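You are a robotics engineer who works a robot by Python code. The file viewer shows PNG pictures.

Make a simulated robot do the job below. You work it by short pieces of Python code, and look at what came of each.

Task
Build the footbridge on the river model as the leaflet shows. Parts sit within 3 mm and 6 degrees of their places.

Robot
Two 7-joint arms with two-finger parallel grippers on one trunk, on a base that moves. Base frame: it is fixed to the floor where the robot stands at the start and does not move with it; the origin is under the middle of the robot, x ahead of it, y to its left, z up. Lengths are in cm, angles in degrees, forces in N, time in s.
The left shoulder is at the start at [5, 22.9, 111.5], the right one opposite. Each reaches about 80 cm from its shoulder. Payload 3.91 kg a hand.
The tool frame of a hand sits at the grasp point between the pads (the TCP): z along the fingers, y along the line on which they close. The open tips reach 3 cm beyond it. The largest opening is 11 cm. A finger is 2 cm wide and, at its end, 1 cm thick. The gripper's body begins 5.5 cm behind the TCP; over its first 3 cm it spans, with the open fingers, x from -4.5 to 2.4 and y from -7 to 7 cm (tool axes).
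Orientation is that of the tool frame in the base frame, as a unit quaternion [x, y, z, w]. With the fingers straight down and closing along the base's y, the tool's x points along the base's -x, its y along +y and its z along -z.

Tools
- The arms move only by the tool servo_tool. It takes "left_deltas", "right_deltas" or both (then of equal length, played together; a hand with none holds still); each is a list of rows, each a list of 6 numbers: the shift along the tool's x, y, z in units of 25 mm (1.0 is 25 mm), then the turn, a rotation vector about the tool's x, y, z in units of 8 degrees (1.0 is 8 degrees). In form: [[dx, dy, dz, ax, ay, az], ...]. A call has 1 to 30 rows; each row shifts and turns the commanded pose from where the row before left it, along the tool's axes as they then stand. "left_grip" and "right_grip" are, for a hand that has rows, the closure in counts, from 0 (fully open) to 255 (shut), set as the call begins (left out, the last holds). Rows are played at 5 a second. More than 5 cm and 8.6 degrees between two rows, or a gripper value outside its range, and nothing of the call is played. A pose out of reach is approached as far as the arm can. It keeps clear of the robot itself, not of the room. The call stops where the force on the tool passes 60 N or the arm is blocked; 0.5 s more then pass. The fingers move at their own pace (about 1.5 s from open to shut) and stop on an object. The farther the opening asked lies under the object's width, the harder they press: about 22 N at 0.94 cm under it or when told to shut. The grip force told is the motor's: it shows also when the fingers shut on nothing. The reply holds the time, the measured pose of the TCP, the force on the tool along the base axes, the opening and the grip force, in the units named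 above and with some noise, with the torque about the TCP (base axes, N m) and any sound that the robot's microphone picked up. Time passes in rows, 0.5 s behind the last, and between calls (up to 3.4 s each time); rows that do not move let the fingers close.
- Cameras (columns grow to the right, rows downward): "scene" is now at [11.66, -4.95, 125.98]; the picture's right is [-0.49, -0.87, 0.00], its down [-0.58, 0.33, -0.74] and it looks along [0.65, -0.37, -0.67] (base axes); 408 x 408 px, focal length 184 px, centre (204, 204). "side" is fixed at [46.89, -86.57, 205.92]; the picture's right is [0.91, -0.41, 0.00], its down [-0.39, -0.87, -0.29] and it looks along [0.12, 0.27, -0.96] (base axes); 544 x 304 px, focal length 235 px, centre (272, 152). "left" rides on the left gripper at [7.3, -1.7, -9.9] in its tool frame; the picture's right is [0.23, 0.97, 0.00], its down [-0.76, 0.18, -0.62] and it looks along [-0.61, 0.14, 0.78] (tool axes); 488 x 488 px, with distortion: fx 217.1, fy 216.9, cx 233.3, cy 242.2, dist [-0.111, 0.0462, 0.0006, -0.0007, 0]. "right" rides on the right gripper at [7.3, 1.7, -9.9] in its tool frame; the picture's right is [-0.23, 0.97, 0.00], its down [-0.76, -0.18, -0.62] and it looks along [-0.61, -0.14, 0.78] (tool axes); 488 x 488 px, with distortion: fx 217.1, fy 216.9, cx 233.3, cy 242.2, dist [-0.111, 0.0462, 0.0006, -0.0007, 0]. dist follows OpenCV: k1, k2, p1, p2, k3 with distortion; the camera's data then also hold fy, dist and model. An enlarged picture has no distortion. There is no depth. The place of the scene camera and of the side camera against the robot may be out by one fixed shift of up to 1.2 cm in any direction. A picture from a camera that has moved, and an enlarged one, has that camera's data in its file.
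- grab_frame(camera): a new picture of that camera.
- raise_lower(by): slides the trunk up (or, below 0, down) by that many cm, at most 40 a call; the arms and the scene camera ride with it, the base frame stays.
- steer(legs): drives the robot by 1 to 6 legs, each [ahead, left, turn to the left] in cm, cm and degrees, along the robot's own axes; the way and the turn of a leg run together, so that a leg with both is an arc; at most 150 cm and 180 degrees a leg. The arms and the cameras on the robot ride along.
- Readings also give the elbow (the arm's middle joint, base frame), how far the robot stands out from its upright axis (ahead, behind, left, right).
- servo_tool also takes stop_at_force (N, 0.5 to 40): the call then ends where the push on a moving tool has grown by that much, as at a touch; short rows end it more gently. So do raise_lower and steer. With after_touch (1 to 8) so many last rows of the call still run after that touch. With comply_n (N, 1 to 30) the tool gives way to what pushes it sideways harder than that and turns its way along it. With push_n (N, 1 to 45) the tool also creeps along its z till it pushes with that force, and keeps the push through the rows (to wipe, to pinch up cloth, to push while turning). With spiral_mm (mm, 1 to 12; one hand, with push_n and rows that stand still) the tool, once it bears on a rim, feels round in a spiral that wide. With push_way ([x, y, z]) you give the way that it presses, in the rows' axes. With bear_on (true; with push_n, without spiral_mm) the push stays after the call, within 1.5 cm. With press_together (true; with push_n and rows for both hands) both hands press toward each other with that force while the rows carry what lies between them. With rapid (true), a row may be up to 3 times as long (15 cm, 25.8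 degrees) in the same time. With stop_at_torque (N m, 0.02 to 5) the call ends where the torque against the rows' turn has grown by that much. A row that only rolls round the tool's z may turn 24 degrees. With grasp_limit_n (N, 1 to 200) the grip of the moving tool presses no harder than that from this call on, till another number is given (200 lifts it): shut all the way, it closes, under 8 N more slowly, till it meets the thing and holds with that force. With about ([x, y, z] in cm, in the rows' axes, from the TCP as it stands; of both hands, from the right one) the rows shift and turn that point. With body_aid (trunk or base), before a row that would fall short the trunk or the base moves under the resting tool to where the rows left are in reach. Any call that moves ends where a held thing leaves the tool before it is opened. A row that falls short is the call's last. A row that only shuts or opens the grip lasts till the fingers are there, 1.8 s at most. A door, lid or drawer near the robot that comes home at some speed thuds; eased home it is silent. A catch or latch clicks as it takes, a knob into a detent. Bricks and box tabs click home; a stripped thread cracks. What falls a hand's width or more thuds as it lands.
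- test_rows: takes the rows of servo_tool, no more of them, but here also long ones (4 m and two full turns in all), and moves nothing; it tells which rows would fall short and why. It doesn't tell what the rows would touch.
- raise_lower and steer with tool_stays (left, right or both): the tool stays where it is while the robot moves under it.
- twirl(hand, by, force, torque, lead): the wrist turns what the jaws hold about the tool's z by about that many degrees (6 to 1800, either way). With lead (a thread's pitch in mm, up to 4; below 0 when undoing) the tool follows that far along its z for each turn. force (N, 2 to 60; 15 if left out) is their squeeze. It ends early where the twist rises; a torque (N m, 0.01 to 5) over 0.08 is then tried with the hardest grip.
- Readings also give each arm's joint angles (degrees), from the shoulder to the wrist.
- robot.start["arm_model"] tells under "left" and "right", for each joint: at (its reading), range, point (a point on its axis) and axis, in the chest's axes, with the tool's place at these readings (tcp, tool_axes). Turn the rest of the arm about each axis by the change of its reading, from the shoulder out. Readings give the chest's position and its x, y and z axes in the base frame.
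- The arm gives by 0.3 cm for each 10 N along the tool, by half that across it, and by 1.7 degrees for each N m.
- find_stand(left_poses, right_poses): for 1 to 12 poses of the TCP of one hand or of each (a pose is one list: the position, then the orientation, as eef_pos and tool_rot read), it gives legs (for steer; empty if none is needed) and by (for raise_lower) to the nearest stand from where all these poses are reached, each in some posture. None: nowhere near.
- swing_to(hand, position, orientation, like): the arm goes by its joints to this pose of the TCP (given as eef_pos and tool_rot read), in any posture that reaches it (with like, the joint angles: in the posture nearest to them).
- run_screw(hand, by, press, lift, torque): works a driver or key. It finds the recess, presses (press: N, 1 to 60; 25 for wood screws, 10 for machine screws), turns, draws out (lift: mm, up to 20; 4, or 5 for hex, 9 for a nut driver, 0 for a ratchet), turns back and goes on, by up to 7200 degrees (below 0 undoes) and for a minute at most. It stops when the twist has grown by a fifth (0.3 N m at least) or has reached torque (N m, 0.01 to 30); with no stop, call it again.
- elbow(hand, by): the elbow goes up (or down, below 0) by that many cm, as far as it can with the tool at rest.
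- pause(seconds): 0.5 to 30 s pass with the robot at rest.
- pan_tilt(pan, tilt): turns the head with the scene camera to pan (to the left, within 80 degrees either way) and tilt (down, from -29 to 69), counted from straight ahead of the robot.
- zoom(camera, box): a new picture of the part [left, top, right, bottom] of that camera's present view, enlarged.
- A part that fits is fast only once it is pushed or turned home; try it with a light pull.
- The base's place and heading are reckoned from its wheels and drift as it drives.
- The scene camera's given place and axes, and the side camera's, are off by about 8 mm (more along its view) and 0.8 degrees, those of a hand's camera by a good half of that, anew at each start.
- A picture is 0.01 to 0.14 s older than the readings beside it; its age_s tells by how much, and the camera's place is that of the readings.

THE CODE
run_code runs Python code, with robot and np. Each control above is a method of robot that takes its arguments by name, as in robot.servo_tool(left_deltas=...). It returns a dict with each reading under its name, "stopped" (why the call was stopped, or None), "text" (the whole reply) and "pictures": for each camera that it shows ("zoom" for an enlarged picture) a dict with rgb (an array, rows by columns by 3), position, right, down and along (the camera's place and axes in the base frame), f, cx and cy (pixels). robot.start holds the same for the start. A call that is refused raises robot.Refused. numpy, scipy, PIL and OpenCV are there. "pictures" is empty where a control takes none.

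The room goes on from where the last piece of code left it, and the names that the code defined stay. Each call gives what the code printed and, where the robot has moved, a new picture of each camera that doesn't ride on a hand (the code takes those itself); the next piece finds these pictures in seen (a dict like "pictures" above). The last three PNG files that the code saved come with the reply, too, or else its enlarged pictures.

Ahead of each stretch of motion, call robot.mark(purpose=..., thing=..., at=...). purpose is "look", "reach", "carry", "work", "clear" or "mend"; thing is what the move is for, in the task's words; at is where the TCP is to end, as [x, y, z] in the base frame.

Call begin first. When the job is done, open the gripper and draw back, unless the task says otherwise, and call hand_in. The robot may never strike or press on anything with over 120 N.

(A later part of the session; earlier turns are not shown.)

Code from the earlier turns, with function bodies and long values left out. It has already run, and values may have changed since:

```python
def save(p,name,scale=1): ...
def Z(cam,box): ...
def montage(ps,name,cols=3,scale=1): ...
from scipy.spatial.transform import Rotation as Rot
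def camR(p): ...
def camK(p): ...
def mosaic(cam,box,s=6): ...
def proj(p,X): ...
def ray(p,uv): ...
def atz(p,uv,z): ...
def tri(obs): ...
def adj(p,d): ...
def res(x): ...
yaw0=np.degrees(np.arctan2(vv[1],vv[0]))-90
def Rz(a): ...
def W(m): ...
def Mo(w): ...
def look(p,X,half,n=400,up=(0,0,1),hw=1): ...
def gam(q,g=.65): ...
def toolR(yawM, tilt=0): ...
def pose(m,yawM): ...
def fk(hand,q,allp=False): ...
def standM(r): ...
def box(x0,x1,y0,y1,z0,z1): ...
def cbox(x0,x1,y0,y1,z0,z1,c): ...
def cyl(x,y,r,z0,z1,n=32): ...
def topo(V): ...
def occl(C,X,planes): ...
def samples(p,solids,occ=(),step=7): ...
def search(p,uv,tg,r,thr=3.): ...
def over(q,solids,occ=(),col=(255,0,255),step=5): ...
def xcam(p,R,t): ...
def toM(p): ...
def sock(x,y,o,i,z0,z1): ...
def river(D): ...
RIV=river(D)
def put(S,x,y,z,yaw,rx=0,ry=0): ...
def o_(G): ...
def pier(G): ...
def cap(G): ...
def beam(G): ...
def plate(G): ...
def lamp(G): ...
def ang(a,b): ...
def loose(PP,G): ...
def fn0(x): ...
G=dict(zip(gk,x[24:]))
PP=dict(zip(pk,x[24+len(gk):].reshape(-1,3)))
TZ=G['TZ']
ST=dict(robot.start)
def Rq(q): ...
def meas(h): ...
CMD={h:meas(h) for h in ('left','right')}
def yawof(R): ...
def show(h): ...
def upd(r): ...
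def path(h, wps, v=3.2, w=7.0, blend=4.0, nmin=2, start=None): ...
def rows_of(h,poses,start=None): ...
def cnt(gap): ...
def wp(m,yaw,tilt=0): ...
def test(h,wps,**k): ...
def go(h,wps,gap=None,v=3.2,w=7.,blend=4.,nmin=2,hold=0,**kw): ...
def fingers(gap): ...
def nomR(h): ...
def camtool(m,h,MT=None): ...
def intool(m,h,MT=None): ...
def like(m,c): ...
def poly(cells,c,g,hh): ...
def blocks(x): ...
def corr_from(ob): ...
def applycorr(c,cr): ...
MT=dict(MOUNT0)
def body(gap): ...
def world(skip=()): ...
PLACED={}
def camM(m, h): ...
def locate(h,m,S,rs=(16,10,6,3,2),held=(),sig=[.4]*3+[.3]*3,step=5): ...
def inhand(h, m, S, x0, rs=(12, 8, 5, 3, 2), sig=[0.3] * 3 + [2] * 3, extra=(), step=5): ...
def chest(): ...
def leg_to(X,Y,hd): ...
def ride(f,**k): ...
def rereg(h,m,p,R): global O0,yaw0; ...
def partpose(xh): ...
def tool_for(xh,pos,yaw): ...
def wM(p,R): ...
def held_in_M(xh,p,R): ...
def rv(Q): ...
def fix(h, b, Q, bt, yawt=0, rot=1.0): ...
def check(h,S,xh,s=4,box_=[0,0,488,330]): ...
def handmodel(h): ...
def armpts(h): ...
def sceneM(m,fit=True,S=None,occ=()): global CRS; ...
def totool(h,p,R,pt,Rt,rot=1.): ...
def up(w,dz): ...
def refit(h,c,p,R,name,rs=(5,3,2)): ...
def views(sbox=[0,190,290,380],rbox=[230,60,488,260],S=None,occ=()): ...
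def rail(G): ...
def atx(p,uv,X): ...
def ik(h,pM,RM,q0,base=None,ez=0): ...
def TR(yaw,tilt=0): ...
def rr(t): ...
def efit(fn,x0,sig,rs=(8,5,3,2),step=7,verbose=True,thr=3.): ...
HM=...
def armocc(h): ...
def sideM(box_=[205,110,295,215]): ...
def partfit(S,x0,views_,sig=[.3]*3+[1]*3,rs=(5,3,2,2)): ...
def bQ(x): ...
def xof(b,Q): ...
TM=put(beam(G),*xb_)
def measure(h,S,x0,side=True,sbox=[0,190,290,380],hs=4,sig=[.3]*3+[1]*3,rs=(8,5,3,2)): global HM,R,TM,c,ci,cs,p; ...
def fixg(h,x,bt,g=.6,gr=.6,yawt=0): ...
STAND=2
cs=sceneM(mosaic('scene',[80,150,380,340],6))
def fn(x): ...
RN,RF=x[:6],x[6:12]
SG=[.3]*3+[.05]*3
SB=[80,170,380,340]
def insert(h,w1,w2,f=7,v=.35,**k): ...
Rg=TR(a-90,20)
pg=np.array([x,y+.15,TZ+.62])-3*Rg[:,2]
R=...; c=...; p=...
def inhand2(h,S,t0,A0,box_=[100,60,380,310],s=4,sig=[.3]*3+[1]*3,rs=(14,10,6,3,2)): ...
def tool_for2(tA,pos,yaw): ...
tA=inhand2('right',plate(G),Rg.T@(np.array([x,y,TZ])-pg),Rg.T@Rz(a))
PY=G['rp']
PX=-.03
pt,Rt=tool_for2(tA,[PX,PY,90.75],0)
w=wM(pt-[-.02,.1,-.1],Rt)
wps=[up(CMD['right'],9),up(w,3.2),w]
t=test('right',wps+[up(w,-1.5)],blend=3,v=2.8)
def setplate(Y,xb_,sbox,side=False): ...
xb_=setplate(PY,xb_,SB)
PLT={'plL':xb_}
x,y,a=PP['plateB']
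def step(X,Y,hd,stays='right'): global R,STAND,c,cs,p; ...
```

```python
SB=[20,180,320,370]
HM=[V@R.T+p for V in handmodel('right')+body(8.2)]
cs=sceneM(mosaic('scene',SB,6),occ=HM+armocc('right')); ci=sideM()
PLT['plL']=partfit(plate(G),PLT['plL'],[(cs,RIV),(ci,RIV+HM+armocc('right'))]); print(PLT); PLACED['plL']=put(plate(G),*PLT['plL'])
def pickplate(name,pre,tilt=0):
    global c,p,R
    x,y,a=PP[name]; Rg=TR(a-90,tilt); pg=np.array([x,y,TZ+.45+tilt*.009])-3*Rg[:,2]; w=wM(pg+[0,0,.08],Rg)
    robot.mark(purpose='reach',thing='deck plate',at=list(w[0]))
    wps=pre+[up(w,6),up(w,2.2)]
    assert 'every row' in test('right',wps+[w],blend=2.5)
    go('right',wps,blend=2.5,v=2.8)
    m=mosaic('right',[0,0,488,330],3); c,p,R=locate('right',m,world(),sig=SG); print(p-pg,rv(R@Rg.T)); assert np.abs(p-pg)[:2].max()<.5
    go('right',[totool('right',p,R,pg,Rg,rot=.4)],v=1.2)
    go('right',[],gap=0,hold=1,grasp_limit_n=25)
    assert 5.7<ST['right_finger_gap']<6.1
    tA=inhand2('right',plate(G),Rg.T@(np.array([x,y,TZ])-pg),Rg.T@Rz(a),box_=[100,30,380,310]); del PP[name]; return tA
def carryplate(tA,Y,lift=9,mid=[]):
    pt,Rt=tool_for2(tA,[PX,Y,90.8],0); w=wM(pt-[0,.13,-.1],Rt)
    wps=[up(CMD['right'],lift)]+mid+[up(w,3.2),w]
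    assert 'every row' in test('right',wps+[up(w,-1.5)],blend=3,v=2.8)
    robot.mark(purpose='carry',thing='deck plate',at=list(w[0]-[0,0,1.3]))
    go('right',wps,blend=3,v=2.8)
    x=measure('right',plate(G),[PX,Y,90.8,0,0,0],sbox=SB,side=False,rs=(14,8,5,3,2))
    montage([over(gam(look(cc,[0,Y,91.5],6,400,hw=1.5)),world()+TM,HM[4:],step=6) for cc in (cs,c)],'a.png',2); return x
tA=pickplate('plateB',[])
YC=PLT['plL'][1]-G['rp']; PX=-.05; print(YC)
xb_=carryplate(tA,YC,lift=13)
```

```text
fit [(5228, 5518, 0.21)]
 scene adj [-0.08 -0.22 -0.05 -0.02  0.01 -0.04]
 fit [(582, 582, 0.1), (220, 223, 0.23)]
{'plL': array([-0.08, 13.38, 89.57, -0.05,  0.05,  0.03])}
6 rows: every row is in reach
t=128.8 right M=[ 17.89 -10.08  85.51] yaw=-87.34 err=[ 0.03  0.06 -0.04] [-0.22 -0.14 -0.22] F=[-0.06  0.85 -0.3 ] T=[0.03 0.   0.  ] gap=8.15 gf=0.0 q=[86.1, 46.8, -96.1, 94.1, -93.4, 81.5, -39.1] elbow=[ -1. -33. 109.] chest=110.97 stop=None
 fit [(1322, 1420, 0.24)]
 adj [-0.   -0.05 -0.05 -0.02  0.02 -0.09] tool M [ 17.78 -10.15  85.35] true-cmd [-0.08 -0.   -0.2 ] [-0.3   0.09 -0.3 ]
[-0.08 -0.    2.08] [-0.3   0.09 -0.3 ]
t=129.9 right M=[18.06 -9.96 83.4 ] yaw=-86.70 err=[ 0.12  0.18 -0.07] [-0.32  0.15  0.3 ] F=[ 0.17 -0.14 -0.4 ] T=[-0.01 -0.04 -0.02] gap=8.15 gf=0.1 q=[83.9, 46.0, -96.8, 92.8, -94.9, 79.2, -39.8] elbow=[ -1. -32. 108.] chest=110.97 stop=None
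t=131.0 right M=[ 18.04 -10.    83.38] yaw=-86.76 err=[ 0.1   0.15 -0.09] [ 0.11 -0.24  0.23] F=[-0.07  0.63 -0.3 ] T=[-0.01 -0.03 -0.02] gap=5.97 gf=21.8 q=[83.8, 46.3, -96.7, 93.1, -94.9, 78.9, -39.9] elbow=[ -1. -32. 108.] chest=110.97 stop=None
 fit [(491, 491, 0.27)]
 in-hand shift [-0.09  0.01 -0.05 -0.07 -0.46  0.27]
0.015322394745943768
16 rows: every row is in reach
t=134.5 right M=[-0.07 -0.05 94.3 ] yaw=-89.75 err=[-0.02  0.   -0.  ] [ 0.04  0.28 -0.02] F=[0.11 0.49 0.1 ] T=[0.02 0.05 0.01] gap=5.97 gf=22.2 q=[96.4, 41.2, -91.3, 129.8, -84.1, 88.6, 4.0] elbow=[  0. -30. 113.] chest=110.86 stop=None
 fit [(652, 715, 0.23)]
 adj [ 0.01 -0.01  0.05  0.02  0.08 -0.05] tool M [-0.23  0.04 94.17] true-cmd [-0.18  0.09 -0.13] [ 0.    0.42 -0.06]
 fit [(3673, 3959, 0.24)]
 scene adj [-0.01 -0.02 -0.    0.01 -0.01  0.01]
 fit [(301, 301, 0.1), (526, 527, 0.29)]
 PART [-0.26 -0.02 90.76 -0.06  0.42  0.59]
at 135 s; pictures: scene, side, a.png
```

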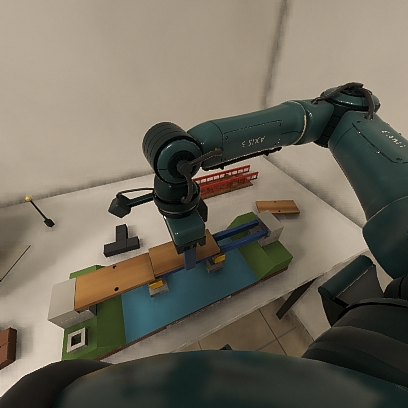

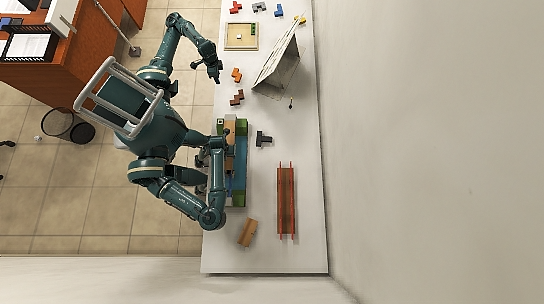

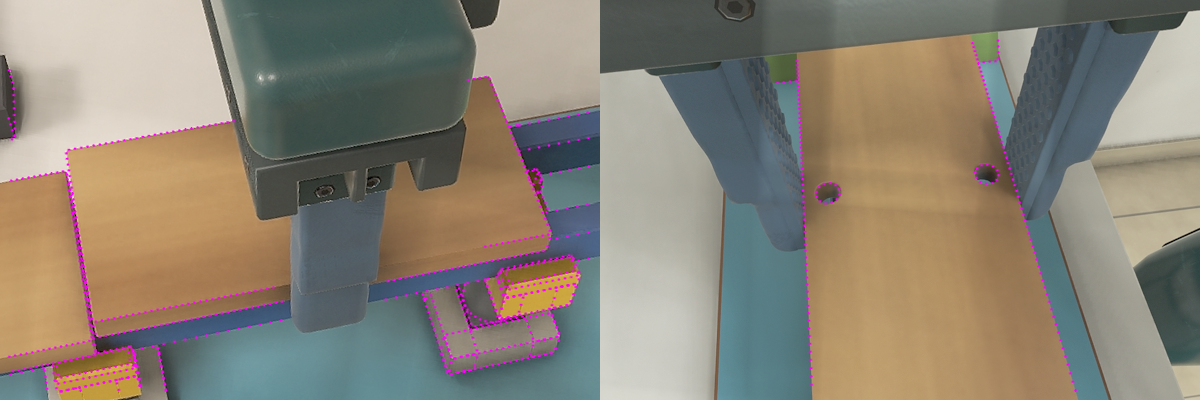

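```python
r=go('right',[fixg('right',xb_,[PX,YC,90.55],.85,.6)],v=.3)
xb_=measure('right',plate(G),[PX,YC,90.55,0,0,0],sbox=SB,side=False)
if abs(xb_[0]-PX)<.1 and abs(xb_[1]-YC)<.1: xb_=setplate(YC,xb_,SB)
```

```text
t=135.5 right M=[ 0.1   0.04 94.11] yaw=-89.66 err=[-0.    0.04  0.02] [0.24 0.13 0.03] F=[ 0.23  0.22 -0.8 ] T=[0.   0.   0.02] gap=5.97 gf=21.8 q=[96.2, 41.1, -91.6, 129.8, -85.0, 88.5, 4.2] elbow=[  1. -30. 113.] chest=110.86 stop=None
 fit [(676, 734, 0.23)]
 adj [-0.02 -0.   -0.06 -0.08  0.13 -0.05] tool M [-0.11  0.05 93.91] true-cmd [-0.21  0.05 -0.18] [ 0.12  0.22 -0.09]
 fit [(3668, 3962, 0.24)]
 scene adj [-0. -0.  0.  0.  0. -0.]
 fit [(273, 273, 0.13), (526, 527, 0.3)]
 PART [-0.1  -0.02 90.5  -0.05  0.28  0.05]
t=136.9 right M=[ 0.   -0.04 93.36] yaw=-89.66 err=[-0.14 -0.07  0.02] [ 0.41  0.16 -0.  ] F=[ 0.03  0.89 -0.2 ] T=[-0.02  0.01  0.01] gap=5.97 gf=22.0 q=[95.4, 41.1, -92.3, 129.7, -86.3, 88.0, 4.1] elbow=[  0. -30. 113.] chest=110.86 stop=None
 fit [(558, 623, 0.24)]
 adj [ 0.08  0.01  0.02 -0.02 -0.01 -0.04] tool M [-0.02  0.07 93.23] true-cmd [-0.16  0.04 -0.11] [ 0.28  0.26 -0.11]
 fit [(3680, 3983, 0.24)]
 scene adj [-0.  0. -0. -0. -0.  0.]
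 fit [(275, 275, 0.09), (525, 527, 0.17)]
 PART [-0.02  0.   89.82 -0.05  0.17  0.02]
t=138.1 right M=[-0.    0.02 93.04] yaw=-89.50 err=[-0.11 -0.03  0.14] [-0.06  0.13  0.13] F=[ 0.24 -0.77  5.  ] T=[0.03 0.08 0.03] gap=5.97 gf=21.6 q=[95.8, 40.7, -93.4, 129.7, -86.5, 87.5, 4.2] elbow=[  1. -30. 113.] chest=110.88 stop=None
 fit [(503, 559, 0.22)]
 adj [ 0.05  0.07  0.04 -0.09  0.12 -0.08] tool M [-0.03  0.1  92.97] true-cmd [-0.15  0.05  0.07] [ 0.06  0.22 -0.09]
 fit [(3613, 3890, 0.23)]
 scene adj [ 0.01 -0.01  0.    0.    0.01  0.01]
 fit [(274, 274, 0.12), (526, 527, 0.2)]
 PART [-0.02  0.01 89.56  0.   -0.07  0.02]
at 138 s; pictures: scene, side, a.png
```

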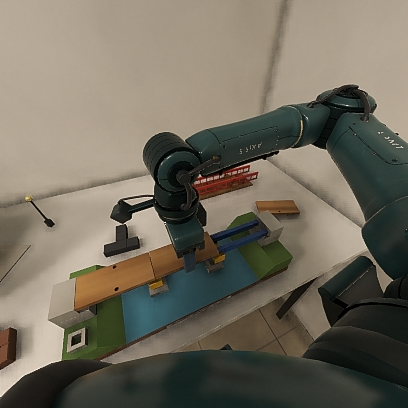

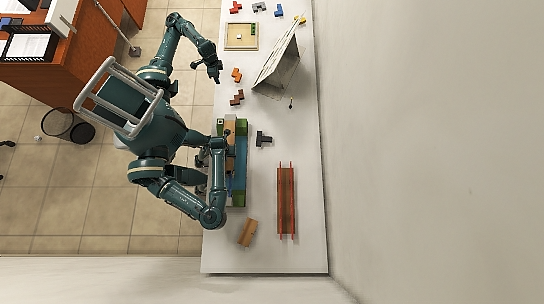

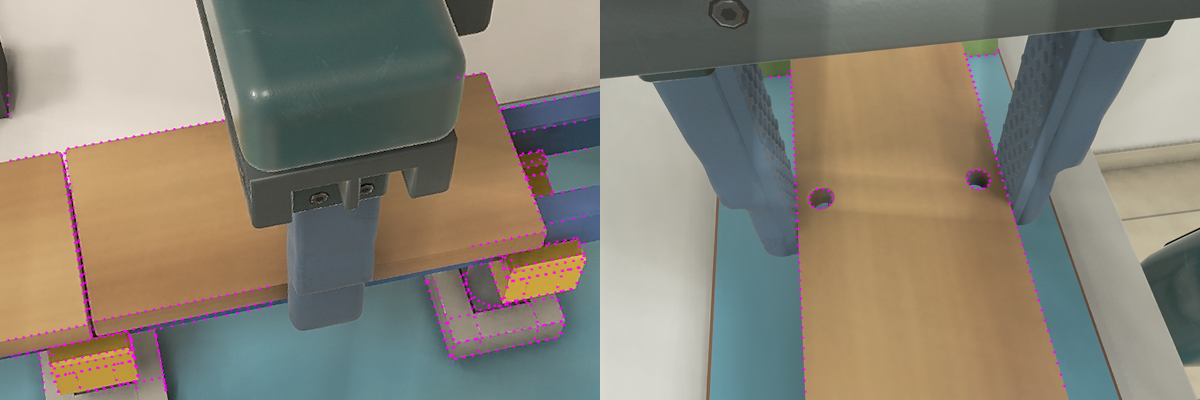

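```python
PLT['plM']=xb_; PLACED['plM']=put(plate(G),*xb_)
robot.mark(purpose='clear',thing='second deck plate',at=list(W([0,0,97])))
r=go('right',[],gap=8.2,hold=1)
x,y,a=PP['plateC']
tA=pickplate('plateC',[up(CMD['right'],5),wp([x-.5,y+2,96.5],a-90)])
HM=[V@R.T+p for V in handmodel('right')+body(8.2)]
cs=sceneM(mosaic('scene',SB,6),occ=HM+armocc('right')); ci=sideM()
for n in PLT:
    PLT[n]=partfit(plate(G),PLT[n],[(cs,RIV+sum([PLACED[k] for k in PLT if k!=n],[])),(ci,RIV+HM+armocc('right')+sum([PLACED[k] for k in PLT if k!=n],[]))],rs=(3,2)); PLACED[n]=put(plate(G),*PLT[n])
print(PLT)
YR=(PLT['plL'][1]-2*G['rp']+PLT['plM'][1]-G['rp'])/2; print(YR)
PX=.14; xb_=carryplate(tA,YR,lift=14); PX=-.01
```

```text
t=139.3 right M=[-0.    0.02 93.05] yaw=-89.50 err=[-0.11 -0.03  0.15] [-0.06  0.13  0.13] F=[-0.75 -1.    0.4 ] T=[0.   0.01 0.  ] gap=8.12 gf=0.1 q=[95.9, 40.7, -93.4, 129.7, -86.5, 87.5, 4.3] elbow=[  1. -30. 113.] chest=110.88 stop=None
20 rows: every row is in reach
t=143.8 right M=[ 10.19 -36.1   85.46] yaw=-111.73 err=[-0.02  0.11 -0.09] [-0.    0.16  0.05] F=[ 0.13 -0.05  0.2 ] T=[-0.01 -0.    0.03] gap=8.12 gf=0.0 q=[80.5, 84.8, -92.4, 97.9, -92.4, 78.5, -49.1] elbow=[-18. -44. 111.] chest=111.52 stop=None
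 fit [(466, 503, 0.14)]
 adj [-0.02 -0.15 -0.06  0.09 -0.   -0.14] tool M [ 10.02 -36.25  85.31] true-cmd [-0.2  -0.05 -0.24] [ 0.08  0.24 -0.06]
[-0.2  -0.05  2.04] [ 0.08  0.24 -0.06]
t=145.0 right M=[ 10.26 -35.97  83.59] yaw=-111.73 err=[-0.15  0.2   0.08] [0.03 0.26 0.03] F=[-0.2   0.68  1.1 ] T=[-0.04 -0.02 -0.05] gap=8.12 gf=0.1 q=[78.4, 83.5, -93.5, 96.4, -92.9, 75.3, -49.1] elbow=[-18. -44. 110.] chest=111.52 stop=None
t=146.2 right M=[ 10.26 -35.97  83.58] yaw=-111.73 err=[-0.15  0.2   0.07] [0.03 0.26 0.03] F=[ 0.12 -0.5   0.2 ] T=[-0.03  0.01  0.02] gap=5.97 gf=21.9 q=[78.3, 83.5, -93.5, 96.4, -92.9, 75.3, -49.1] elbow=[-18. -44. 110.] chest=111.52 stop=None
 fit [(494, 494, 0.27)]
 in-hand shift [-0.05  0.01  0.06 -0.38 -0.28 -0.05]
 fit [(4977, 5251, 0.19)]
 scene adj [-0.01  0.02  0.   -0.02 -0.01 -0.01]
 fit [(579, 579, 0.1), (199, 199, 0.22)]
 fit [(492, 492, 0.06), (246, 246, 0.15)]
{'plL': array([-0.08, 13.39, 89.55, -0.09, -0.03,  0.01]), 'plM': array([-0.02, -0.01, 89.55, -0.11, -0.17,  0.05])}
-13.358317602477086
18 rows: every row is in reach
t=150.2 right M=[  0.06 -13.29  94.37] yaw=-90.07 err=[-0.09  0.16 -0.04] [ 0.06  0.35 -0.02] F=[ 0.98  0.01 -0.8 ] T=[-0.01 -0.03 -0.05] gap=5.97 gf=21.5 q=[88.4, 71.1, -83.6, 136.2, -85.9, 93.6, -18.8] elbow=[-11. -41. 111.] chest=111.48 stop=None
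 fit [(484, 605, 0.33)]
 adj [-0.08  0.11  0.11 -0.18 -0.02 -0.29] tool M [ -0.03 -13.2   94.35] true-cmd [-0.18  0.26 -0.07] [ 0.01  0.45 -0.29]
 fit [(3906, 4183, 0.21)]
 scene adj [-0.01 -0.01  0.    0.01 -0.    0.  ]
 fit [(243, 308, 0.28), (513, 530, 0.29)]
 PART [ -0.08 -13.23  90.83  -0.3    0.43   0.68]
at 150 s; pictures: scene, side, a.png
```

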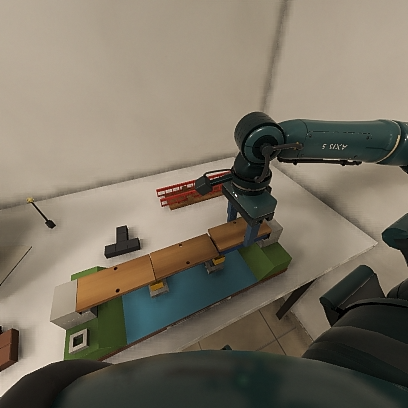

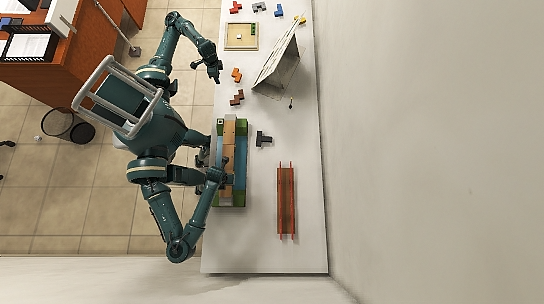

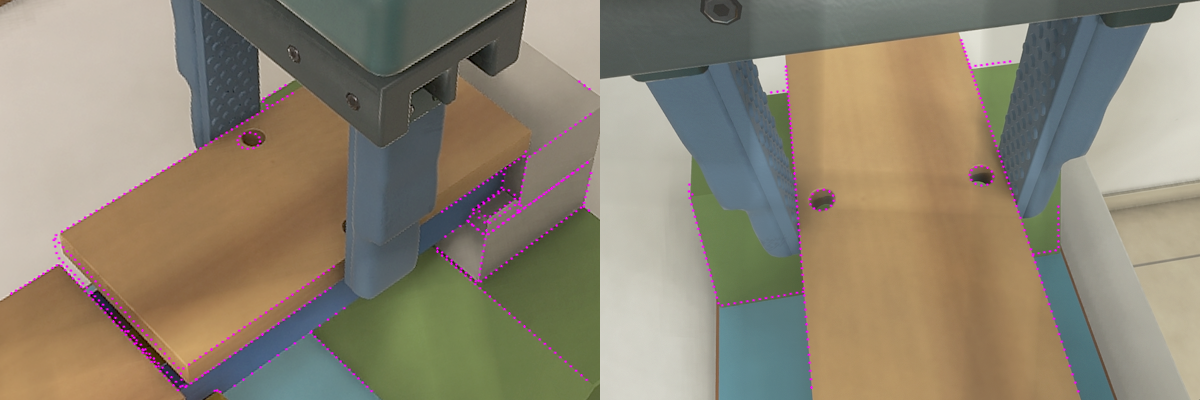

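```python
def joint(h,S,x0,side=False,rs=(6,4,3,2,2)):
    global c,TM,p,R
    W_=RIV+sum(PLACED.values(),[]); AO=HM+armocc(h); Wd=world()
    vs=[(cs,AO+W_)]+([(ci,AO+W_)] if side else [])
    xs=partfit(S,x0,vs,rs=(10,6,4,2)); print(' fixed cams only',xs)
    xh_=partfit(S,x0,[(c,HM[4:])],rs=(10,6,3,2),sig=[.3]*3+[.3]*3)
    c0=adj(c,np.r_[xs[:3]-xh_[:3],0,0,0])
    def fn(x):
        T=put(S,*x[6:]); return [(adj(c0,x[:6]),Wd+T,HM[4:])]+[(cc,T,oc) for cc,oc in vs]
    xx=efit(fn,np.r_[np.zeros(6),xs],[.3]*3+[.1]*3+[.3]*3+[1]*3,rs=rs,step=4); c=adj(c0,xx[:6]); TM=put(S,*xx[6:]); p,R=camtool(c,h,MT); print(' JOINT',xx[6:],'true-cmd',p-Mo(CMD[h][0])); return xx[6:]
ci=sideM(); xb_=joint('right',plate(G),xb_,side=True)
montage([over(gam(look(cc,[0,YR,91.5],6,400,hw=1.3)),world()+TM,HM[4:],step=6) for cc in (cs,c,ci)],'a.png',3)
```

```text
fit [(275, 294, 0.17), (101, 117, 1.65)]
 fixed cams only [  0.11 -13.22  90.58  -0.29   0.07   0.1 ]
 fit [(513, 531, 0.31)]
 fit [(889, 1078, 0.36), (209, 225, 0.18), (60, 86, 0.53)]
 JOINT [  0.01 -13.18  90.71  -0.43   0.11   0.45] true-cmd [-0.1   0.32 -0.19]
at 150 s; pictures: a.png
```

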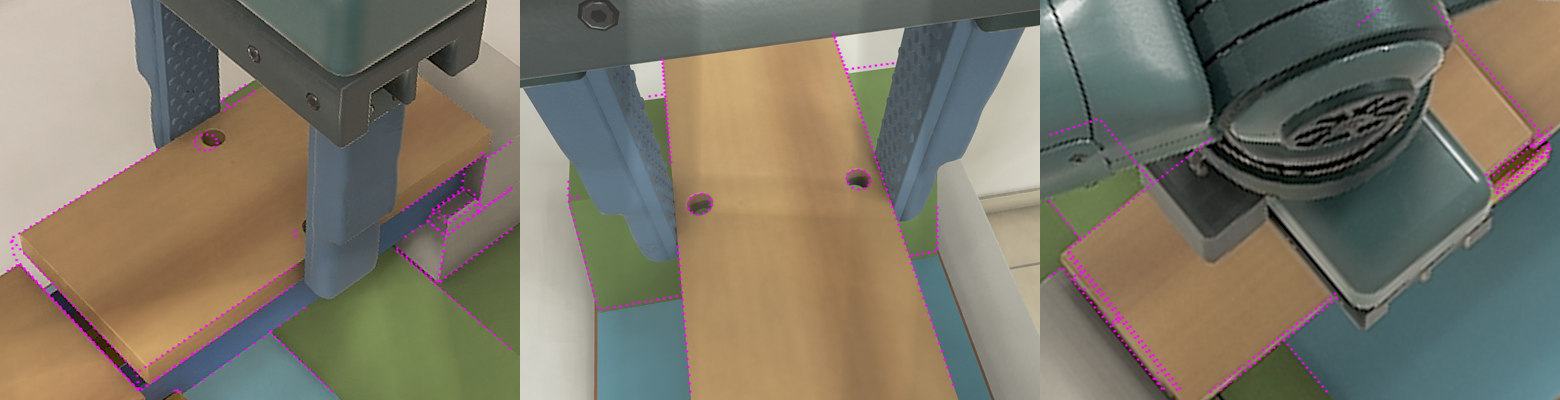

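```python
W_=RIV+sum(PLACED.values(),[]); AO=HM+armocc('right')
for y0 in (-13.35,-13.45,-13.55):
    for z0 in (90.7,90.85):
        xs=partfit(plate(G),[-.03,y0,z0,-.2,.3,.4],[(cs,AO+W_),(ci,AO+W_)],rs=(4,3,2,2)); print(xs)
TM=put(plate(G),*xs)
montage([over(gam(look(cc,[0,YR,91.5],6,450,hw=1.4)),TM,HM[4:],step=6) for cc in (cs,ci)],'a.png',2)
```

```text
fit [(287, 287, 0.1), (115, 115, 0.71)]
[ -0.   -13.46  90.74  -0.17   0.25   0.53]
 fit [(287, 287, 0.1), (115, 115, 0.72)]
[ -0.01 -13.46  90.75  -0.17   0.25   0.53]
 fit [(287, 287, 0.1), (115, 115, 0.71)]
[ -0.   -13.46  90.74  -0.17   0.24   0.53]
 fit [(287, 287, 0.1), (115, 115, 0.71)]
[ -0.01 -13.46  90.75  -0.17   0.24   0.53]
 fit [(287, 287, 0.1), (115, 115, 0.7)]
[ -0.   -13.46  90.74  -0.17   0.24   0.53]
 fit [(287, 287, 0.1), (115, 115, 0.71)]
[ -0.01 -13.46  90.74  -0.17   0.24   0.53]
at 150 s; pictures: a.png
```

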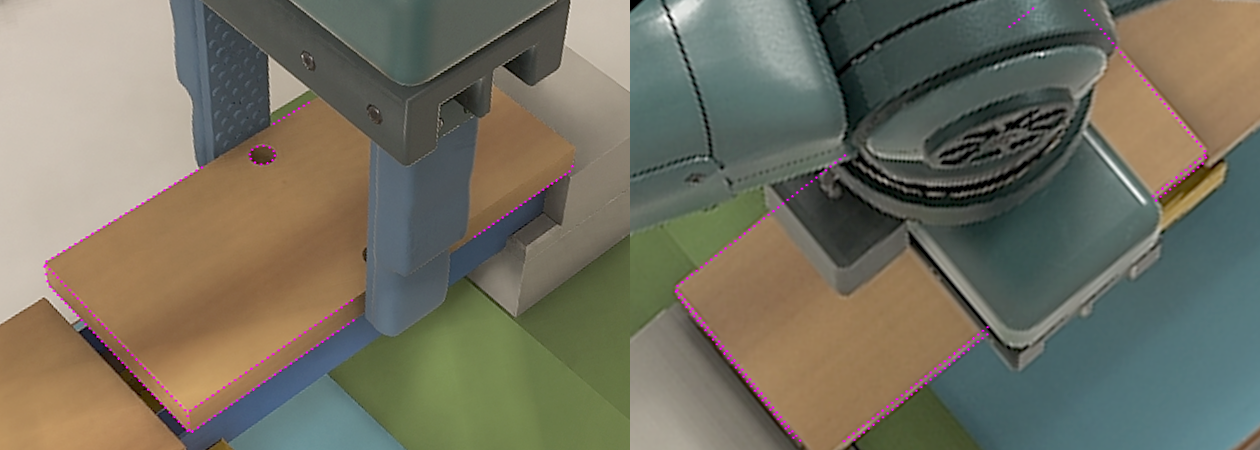

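```python
def cost(vs,T):
    tot=0;n=0
    for cc,oc in vs[:1]:
        a,b,t,uv,tg=samples(cc,T,oc,3); m,nm,ok=search(cc,uv,tg,2); d=np.abs(((m-uv)*nm).sum(1)); d[~ok]=1; tot+=np.minimum(d,1).sum(); n+=len(d)
    return tot/n
def measure2(h,S,x0,side=True,starts=((0,0,0),(0,.12,0),(0,-.12,0),(0,0,.15),(0,0,-.15))):
    global cs,ci,HM,TM
    p,R=meas(h); p=Mo(p)+[-.08,0,-.1]; R=Rz(yaw0).T@R; HM=[V@R.T+p for V in handmodel(h)+body(ST[h+'_finger_gap'])]; AO=HM+armocc(h); W_=RIV+sum(PLACED.values(),[])
    cs=sceneM(mosaic('scene',SB,6),occ=AO+put(S,*x0)); vs=[(cs,AO+W_)]
    if side: ci=sideM(); vs.append((ci,AO+W_))
    out=[]
    for d in starts:
        x=efit(lambda x:[(cc,put(S,*x),oc) for cc,oc in vs],np.array(x0)+np.r_[d,0,0,0],[.3]*3+[1]*3,rs=(4,3,2,2),step=3,verbose=False); out.append((cost(vs,put(S,*x)),x))
    out.sort(key=lambda t:t[0]); x=out[0][1]; TM=put(S,*x); print(' PART',x,[round(o[0],2) for o in out]); return x
r=go('right',[fixg('right',xs,[PX,YR,90.6],.8,.6)],v=.3)
xb_=measure2('right',plate(G),[PX,YR,90.6,0,0,0])
if abs(xb_[0]-PX)<.1 and abs(xb_[1]-YR)<.07:
    w1=fixg('right',xb_,[PX,YR,xb_[2]-.1],.6,.6); r=insert('right',w1,up(w1,89.8-(xb_[2]-.1)),f=5,v=.3)
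    xb_=measure2('right',plate(G),[PX,YR,89.8,0,0,0])
montage([over(gam(look(cc,[0,YR,91],6,450,hw=1.4)),TM,HM[4:],step=6) for cc in (cs,ci)],'a.png',2)
```

```text
t=150.8 right M=[  0.04 -13.32  94.41] yaw=-90.01 err=[-0.08  0.04  0.14] [ 0.15  0.16 -0.06] F=[ 0.3  0.8 -0.5] T=[ 0.04 -0.01  0.  ] gap=5.97 gf=21.9 q=[88.3, 71.1, -83.7, 136.7, -86.6, 93.5, -18.4] elbow=[-11. -41. 111.] chest=111.48 stop=None
 fit [(3882, 4163, 0.21)]
 scene adj [-0.01  0.01 -0.   -0.   -0.    0.  ]
 PART [ -0.06 -13.45  90.62  -0.16   0.05   0.09] [np.float64(0.17), np.float64(0.17), np.float64(0.17), np.float64(0.4), np.float64(0.4)]
at 151 s; pictures: scene, side, a.png
```

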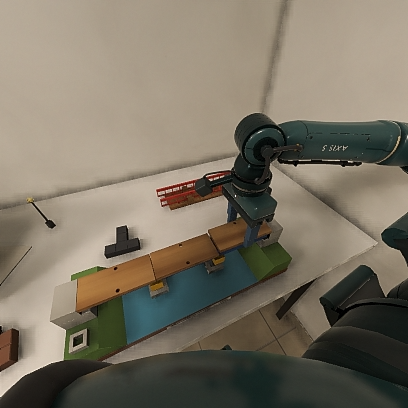

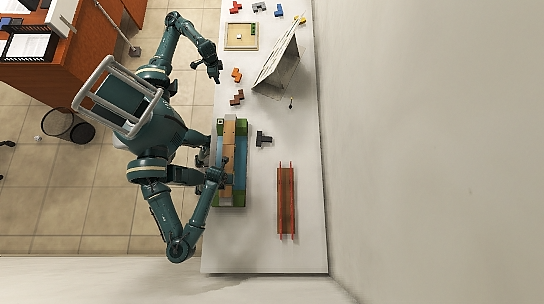

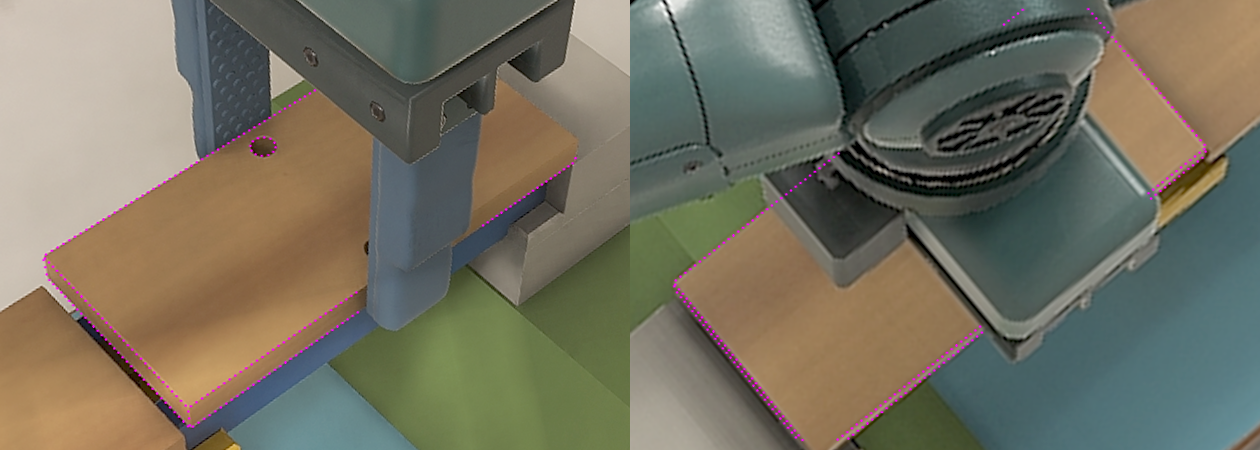

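```python
w1=fixg('right',xb_,[PX,YR,xb_[2]-.08],.8,.6); r=insert('right',w1,up(w1,89.8-(xb_[2]-.08)),f=5,v=.3)
xb_=measure2('right',plate(G),[PX,YR,89.8,0,0,0])
if not r['stopped'] and abs(xb_[1]-YR)<.1 and abs(xb_[2]-89.8)<.2:
    w1=fixg('right',xb_,[PX,YR,xb_[2]-.05],.7,.6); r=insert('right',w1,up(w1,89.42-(xb_[2]-.05)),f=7,v=.25)
    xb_=measure2('right',plate(G),[PX,YR,89.56,0,0,0])
montage([over(gam(look(cc,[0,YR,91],6,450,hw=1.4)),TM,HM[4:],step=6) for cc in (cs,ci)],'a.png',2)
```

```text
t=152.4 right M=[  0.15 -13.24  93.54] yaw=-90.01 err=[-0.01  0.05  0.1 ] [ 0.18  0.21 -0.15] F=[ 0.28  0.35 -0.3 ] T=[-0.05 -0.02  0.02] gap=5.97 gf=22.3 q=[87.1, 70.8, -84.4, 136.6, -88.2, 92.6, -18.3] elbow=[-11. -41. 111.] chest=111.48 stop=None
 fit [(3838, 4126, 0.21)]
 scene adj [ 0.01 -0.02  0.    0.01  0.01  0.  ]
 PART [  0.   -13.31  89.83  -0.08   0.19   0.1 ] [np.float64(0.1), np.float64(0.1), np.float64(0.1), np.float64(0.1), np.float64(0.1)]
t=153.9 right M=[  0.11 -13.36  93.25] yaw=-89.66 err=[-0.04 -0.03  0.22] [0.04 0.3  0.15] F=[-0.13 -1.16  3.  ] T=[0.03 0.   0.05] gap=5.97 gf=22.1 q=[86.7, 70.7, -84.6, 136.7, -88.9, 92.4, -18.5] elbow=[-11. -41. 111.] chest=111.49 stop=None
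 fit [(3823, 4107, 0.21)]
 scene adj [-0.    0.01 -0.   -0.01 -0.   -0.  ]
 PART [  0.01 -13.34  89.53   0.23  -0.08  -0.03] [np.float64(0.11), np.float64(0.15), np.float64(0.15), np.float64(0.15), np.float64(0.19)]
at 154 s; pictures: scene, side, a.png
```

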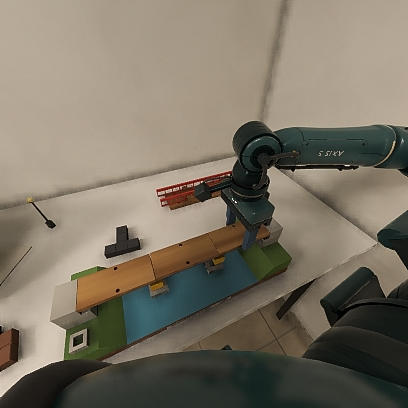

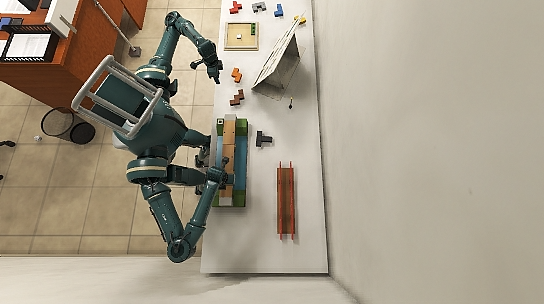

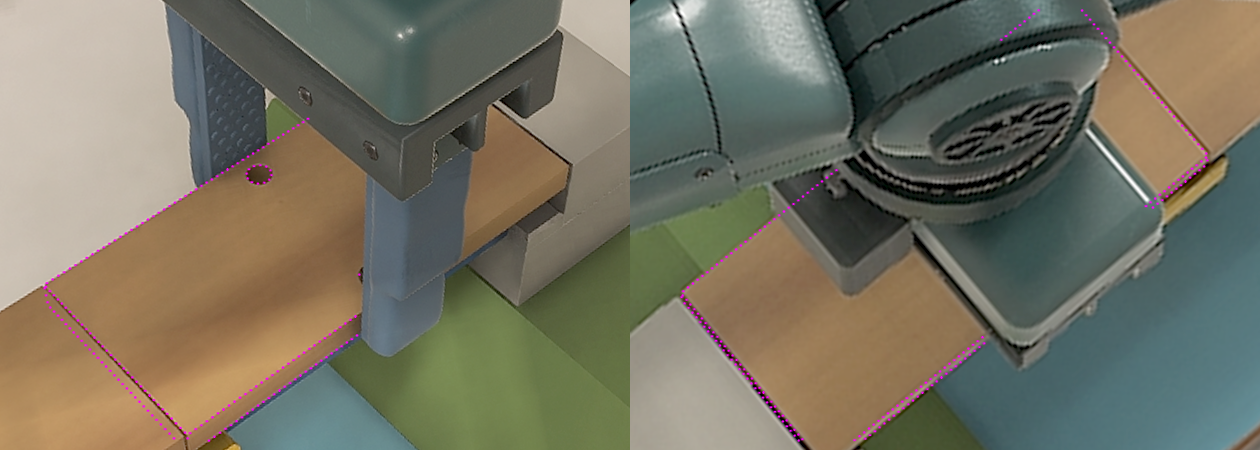

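```python
PLT['plR']=xb_; PLACED['plR']=put(plate(G),*xb_)
robot.mark(purpose='clear',thing='third deck plate',at=list(W([0,-13.4,97])))
r=go('right',[],gap=7.8,hold=1)
r=go('right',[up(CMD['right'],3)],v=2.5)
Rg=TR(-90); pg=np.array([RN[0]-.04,RN[1],85.8]); w=wM(pg+[.08,0,.15],Rg)
robot.mark(purpose='reach',thing='first railing',at=list(w[0]))
wps=[wp([7,-15,97],-90),up(w,6),up(w,2.5)]
assert 'every row' in test('right',wps+[w],blend=2.5)
r=go('right',wps,blend=2.5,v=2.8,gap=2.6)
m=mosaic('right',[0,0,488,330],3); c,p,R=locate('right',m,world(),sig=SG); print(p-pg,rv(R@Rg.T))
HM=[V@R.T+p for V in handmodel('right')+body(2.6)]
cs=sceneM(mosaic('scene',SB,6),occ=HM+armocc('right')); ci=sideM()
def fitplates(extra=[]):
    for n in PLT:
        oc=RIV+HM+armocc('right')+sum([PLACED[k] for k in PLACED if k!=n and k[:2] in('pl','ra')],[])+extra
        PLT[n]=partfit(plate(G),np.r_[PLT[n][:2],89.55,PLT[n][3],0,0],[(cs,oc),(ci,oc)],rs=(3,2),sig=[.3,.3,.003,1,.02,.02]); PLACED[n]=put(plate(G),*PLT[n])
    HO={s_:np.array([put([np.array([[s_*G['hx'],0,G['dz1']]])],*PLT[n])[0][0] for n in ('plL','plM','plR')]) for s_ in (1,-1)}
    with np.printoptions(precision=3): print(PLT,HO)
    return HO
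HO=fitplates()
montage([over(gam(look(cc,h_,1,260)),world(),step=8) for cc in (cs,ci) for s_ in (1,-1) for h_ in HO[s_]],'a.png',6)
```

```text
t=154.7 right M=[  0.03 -13.15  93.2 ] yaw=-89.66 err=[-0.12  0.17  0.17] [0.04 0.3  0.15] F=[-0.44  0.24  0.3 ] T=[-0.   -0.01  0.03] gap=7.85 gf=0.0 q=[86.6, 70.8, -84.7, 136.8, -89.1, 92.3, -18.4] elbow=[-11. -41. 111.] chest=111.48 stop=None
t=155.9 right M=[  0.09 -13.37  96.03] yaw=-89.66 err=[-0.06 -0.05 -0.  ] [0.04 0.3  0.15] F=[ 0.7   0.87 -0.3 ] T=[ 0.01 -0.   -0.01] gap=7.85 gf=0.0 q=[89.9, 70.4, -81.3, 136.4, -83.6, 96.0, -18.1] elbow=[-11. -41. 112.] chest=111.48 stop=None
13 rows: every row is in reach
t=158.9 right M=[ 26.75 -19.91  88.41] yaw=-89.66 err=[-0.09  0.16 -0.04] [0.03 0.25 0.34] F=[-0.25 -0.89  0.1 ] T=[ 0.02 -0.05  0.01] gap=2.63 gf=0.1 q=[83.2, 44.7, -85.9, 66.0, -94.0, 87.6, -63.2] elbow=[ -1. -32. 109.] chest=111.54 stop=None
 fit [(861, 909, 0.47)]
 adj [-0.04 -0.02  0.04  0.03  0.03  0.05] tool M [ 26.69 -20.02  88.28] true-cmd [-0.16  0.05 -0.17] [0.06 0.19 0.19]
[-0.08  0.05  2.48] [0.06 0.19 0.19]
 fit [(4823, 5109, 0.18)]
 scene adj [0.01 0.   0.   0.   0.   0.  ]
 fit [(579, 579, 0.09), (200, 200, 0.24)]
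 fit [(492, 492, 0.06), (223, 223, 0.19)]
 fit [(448, 448, 0.06), (258, 258, 0.13)]
{'plL': array([-0.073, 13.393, 89.551, -0.072,  0.001, -0.001]), 'plM': array([-0.014,  0.005, 89.549, -0.069, -0.   ,  0.003]), 'plR': array([ -0.006, -13.329,  89.549,   0.24 ,   0.002,   0.   ])} {1: array([[  2.234,  13.39 ,  91.086],
       [  2.293,   0.002,  91.085],
       [  2.302, -13.32 ,  91.085]]), -1: array([[ -2.38 ,  13.396,  91.086],
       [ -2.321,   0.008,  91.085],
       [ -2.313, -13.339,  91.085]])}
at 159 s; pictures: scene, side, a.png
```

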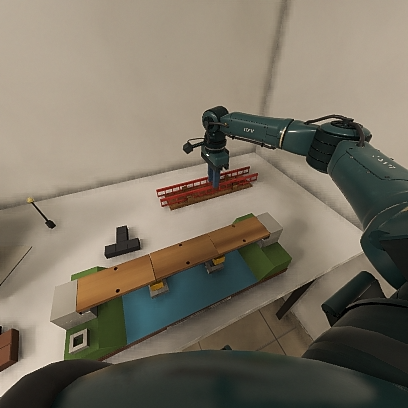

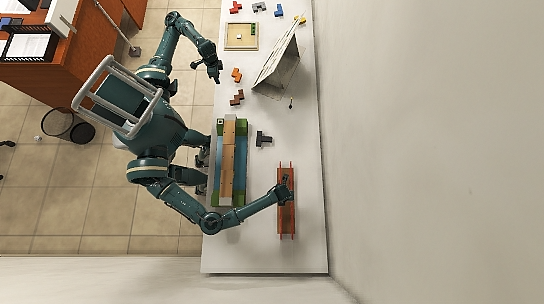

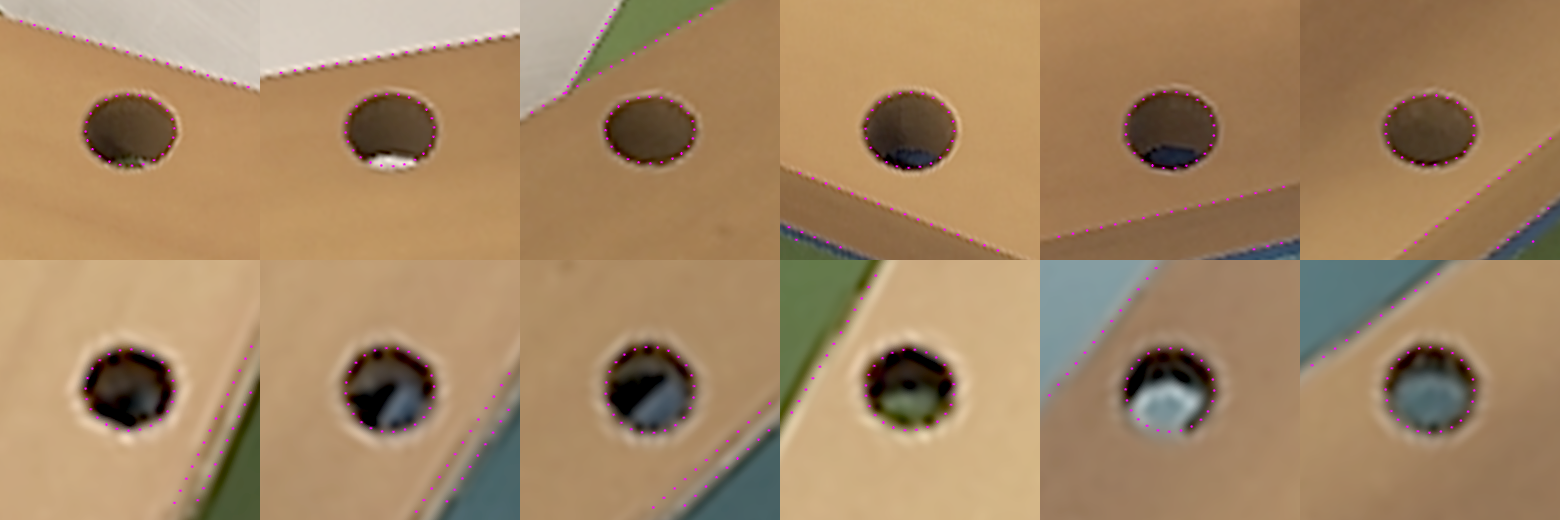

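```python
r=go('right',[totool('right',p,R,pg,Rg,rot=.5)],v=1.2)
r=go('right',[],gap=0,hold=1,grasp_limit_n=25)
assert .35<ST['right_finger_gap']<.7
tA=inhand2('right',rail(G),Rg.T@(np.array([pg[0],RN[1],RN[2]])-pg),Rg.T,box_=[150,0,330,300],s=5,sig=[.2]*3+[.4]*3,rs=(8,5,3,2))
del PLACED['railN0']
def railtarget(s_):
    H_=HO[s_]; dy=H_[:,1]-np.array([1,0,-1])*G['rp']
    return np.array([(H_[0,0]+H_[2,0])/4+H_[1,0]/2,(dy.max()+dy.min())/2]),np.degrees((H_[2,0]-H_[0,0])/(2*G['rp']))
TG,TY=railtarget(1); ZD=91.085; print(TG,TY)
pt,Rt=tool_for2(tA,[*TG,ZD+.7],TY); w=wM(pt-[-.16,.06,-.13],Rt)
wps=[up(CMD['right'],8),up(w,3),w]
assert 'every row' in test('right',wps+[up(w,-1.5)],blend=3,v=2.4)
robot.mark(purpose='carry',thing='first railing',at=list(w[0]-[0,0,1.4]))
r=go('right',wps,blend=3,v=2.4)
xb_=measure2('right',rail(G),[*TG,ZD+.7,TY,0,0],starts=((0,0,0),(0,.12,0),(0,-.12,0),(0,0,.15),(0,0,-.15),(.15,0,0),(-.15,0,0)))
def pegview(s_): montage([over(gam(look(cs,h_+[0,0,.8],2,400)),world()+TM,HM[4:],step=7) for h_ in HO[s_]],'a.png',3)
pegview(1)
```

```text
t=160.2 right M=[ 26.84 -19.93  85.88] yaw=-89.75 err=[-0.07  0.18 -0.08] [-0.1   0.32  0.34] F=[1.39 0.09 0.1 ] T=[ 0.02  0.01 -0.02] gap=2.63 gf=0.1 q=[80.8, 44.1, -86.3, 64.7, -94.7, 84.8, -63.7] elbow=[ -0. -32. 108.] chest=111.54 stop=None
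t=161.0 right M=[ 26.84 -19.93  85.88] yaw=-90.32 err=[-0.07  0.18 -0.08] [-0.1   0.32 -0.23] F=[-0.18 -0.08  0.6 ] T=[0.   0.02 0.  ] gap=0.49 gf=22.3 q=[80.8, 44.1, -86.3, 64.7, -94.7, 84.8, -63.2] elbow=[ -0. -32. 108.] chest=111.54 stop=None
 fit [(188, 188, 0.22)]
 in-hand shift [-0.1   0.   -0.05  0.11  0.2  -0.25]
[2.28 0.03] 0.14450064107393082
21 rows: every row is in reach
t=165.6 right M=[ 2.44  0.01 97.17] yaw=-90.32 err=[ 0.01 -0.07  0.06] [ 0.07  0.33 -0.22] F=[ 0.12  0.94 -0.4 ] T=[ 0.    0.02 -0.02] gap=0.49 gf=22.0 q=[92.6, 40.1, -83.2, 124.1, -83.4, 95.8, 0.6] elbow=[  0. -30. 113.] chest=111.52 stop=None
 fit [(3556, 3788, 0.2)]
 scene adj [ 0.01  0.   -0.   -0.    0.01  0.  ]
 PART [ 2.37  0.16 91.84 -0.31 -0.01 -0.25] [np.float64(0.3), np.float64(0.3), np.float64(0.66), np.float64(0.66), np.float64(0.67), np.float64(0.74), np.float64(0.78)]
at 166 s; pictures: scene, side, a.png
```

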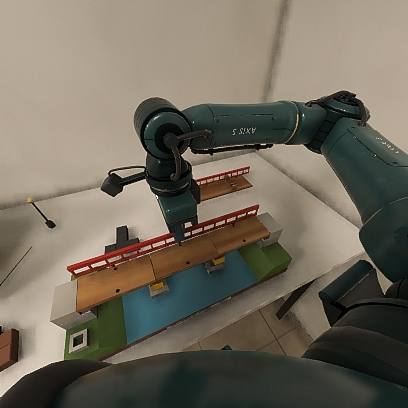

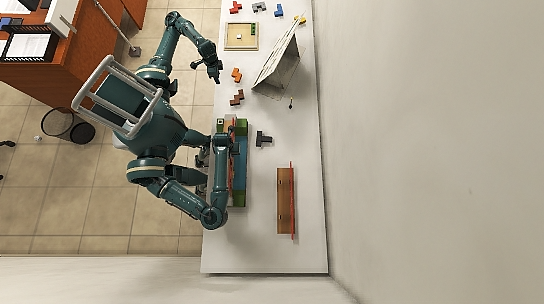

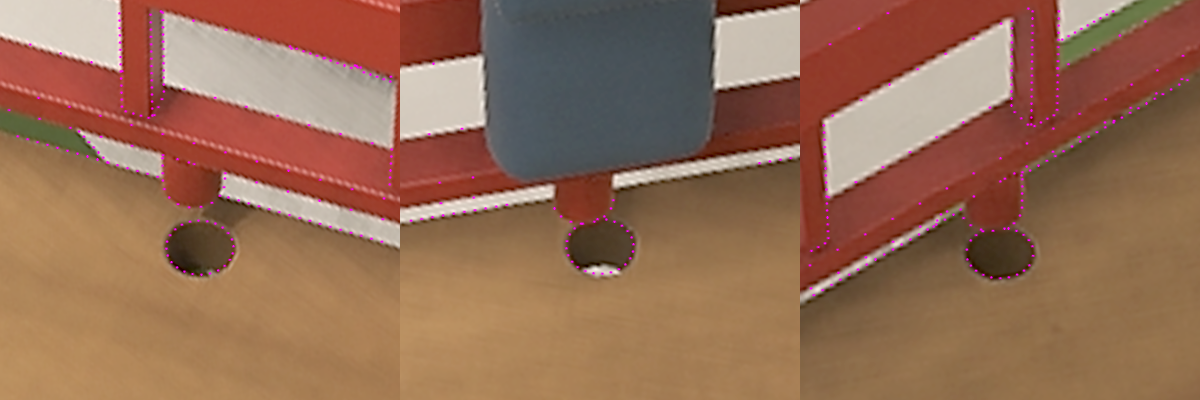

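```python
r=go('right',[fixg('right',xb_,[*TG,ZD+.35],.85,.65,yawt=TY)],v=.3)
ST7=((0,0,0),(0,.1,0),(0,-.1,0),(0,0,.12),(0,0,-.12),(.12,0,0),(-.12,0,0))
xb_=measure2('right',rail(G),[*TG,ZD+.35,TY,0,0],starts=ST7)
def handcheck(x):
    global c,p,R
    m=mosaic('right',[0,0,488,330],4); c0=camM(m,'right'); p,R=camtool(c0,'right',MT); T=[(V-p)@R for V in put(rail(G),*x)]
    c,p,R=locate('right',m,world(),held=T,sig=SG,rs=(12,8,5,3,2)); B=[V@R.T+p for V in body(.5)]
    xx=partfit(rail(G),x,[(c,B)],sig=[.2,.2,.05,.5,.1,.3],rs=(8,5,3,2)); print(' HAND',xx); return xx
xk=handcheck(xb_)
pegview(1); montage([over(c,world()+put(rail(G),*xk),HM[4:])],'b.png',1,.6)
```

```text
t=166.8 right M=[ 2.32  0.06 96.72] yaw=-89.75 err=[-0.05  0.09  0.02] [0.32 0.14 0.05] F=[ 1.34 -0.05 -1.1 ] T=[ 0.02 -0.   -0.06] gap=0.49 gf=21.5 q=[92.1, 40.5, -83.5, 124.7, -84.0, 95.5, 0.2] elbow=[  0. -30. 113.] chest=111.52 stop=None
 fit [(3375, 3616, 0.22)]
 scene adj [-0. -0.  0.  0. -0.  0.]
 PART [ 2.19  0.01 91.41  0.21  0.05 -0.24] [np.float64(0.3), np.float64(0.3), np.float64(0.3), np.float64(0.3), np.float64(0.3), np.float64(0.3), np.float64(0.3)]
 fit [(1174, 1233, 0.36)]
 adj [ 0.01 -0.03 -0.1  -0.02  0.05 -0.1 ] tool M [ 2.18  0.01 96.59] true-cmd [-0.19  0.04 -0.12] [ 0.22  0.12 -0.06]
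 fit [(194, 194, 0.15)]
 HAND [ 2.18  0.02 91.4   0.22  0.06  0.07]
at 167 s; pictures: scene, side, a.png, b.png
```

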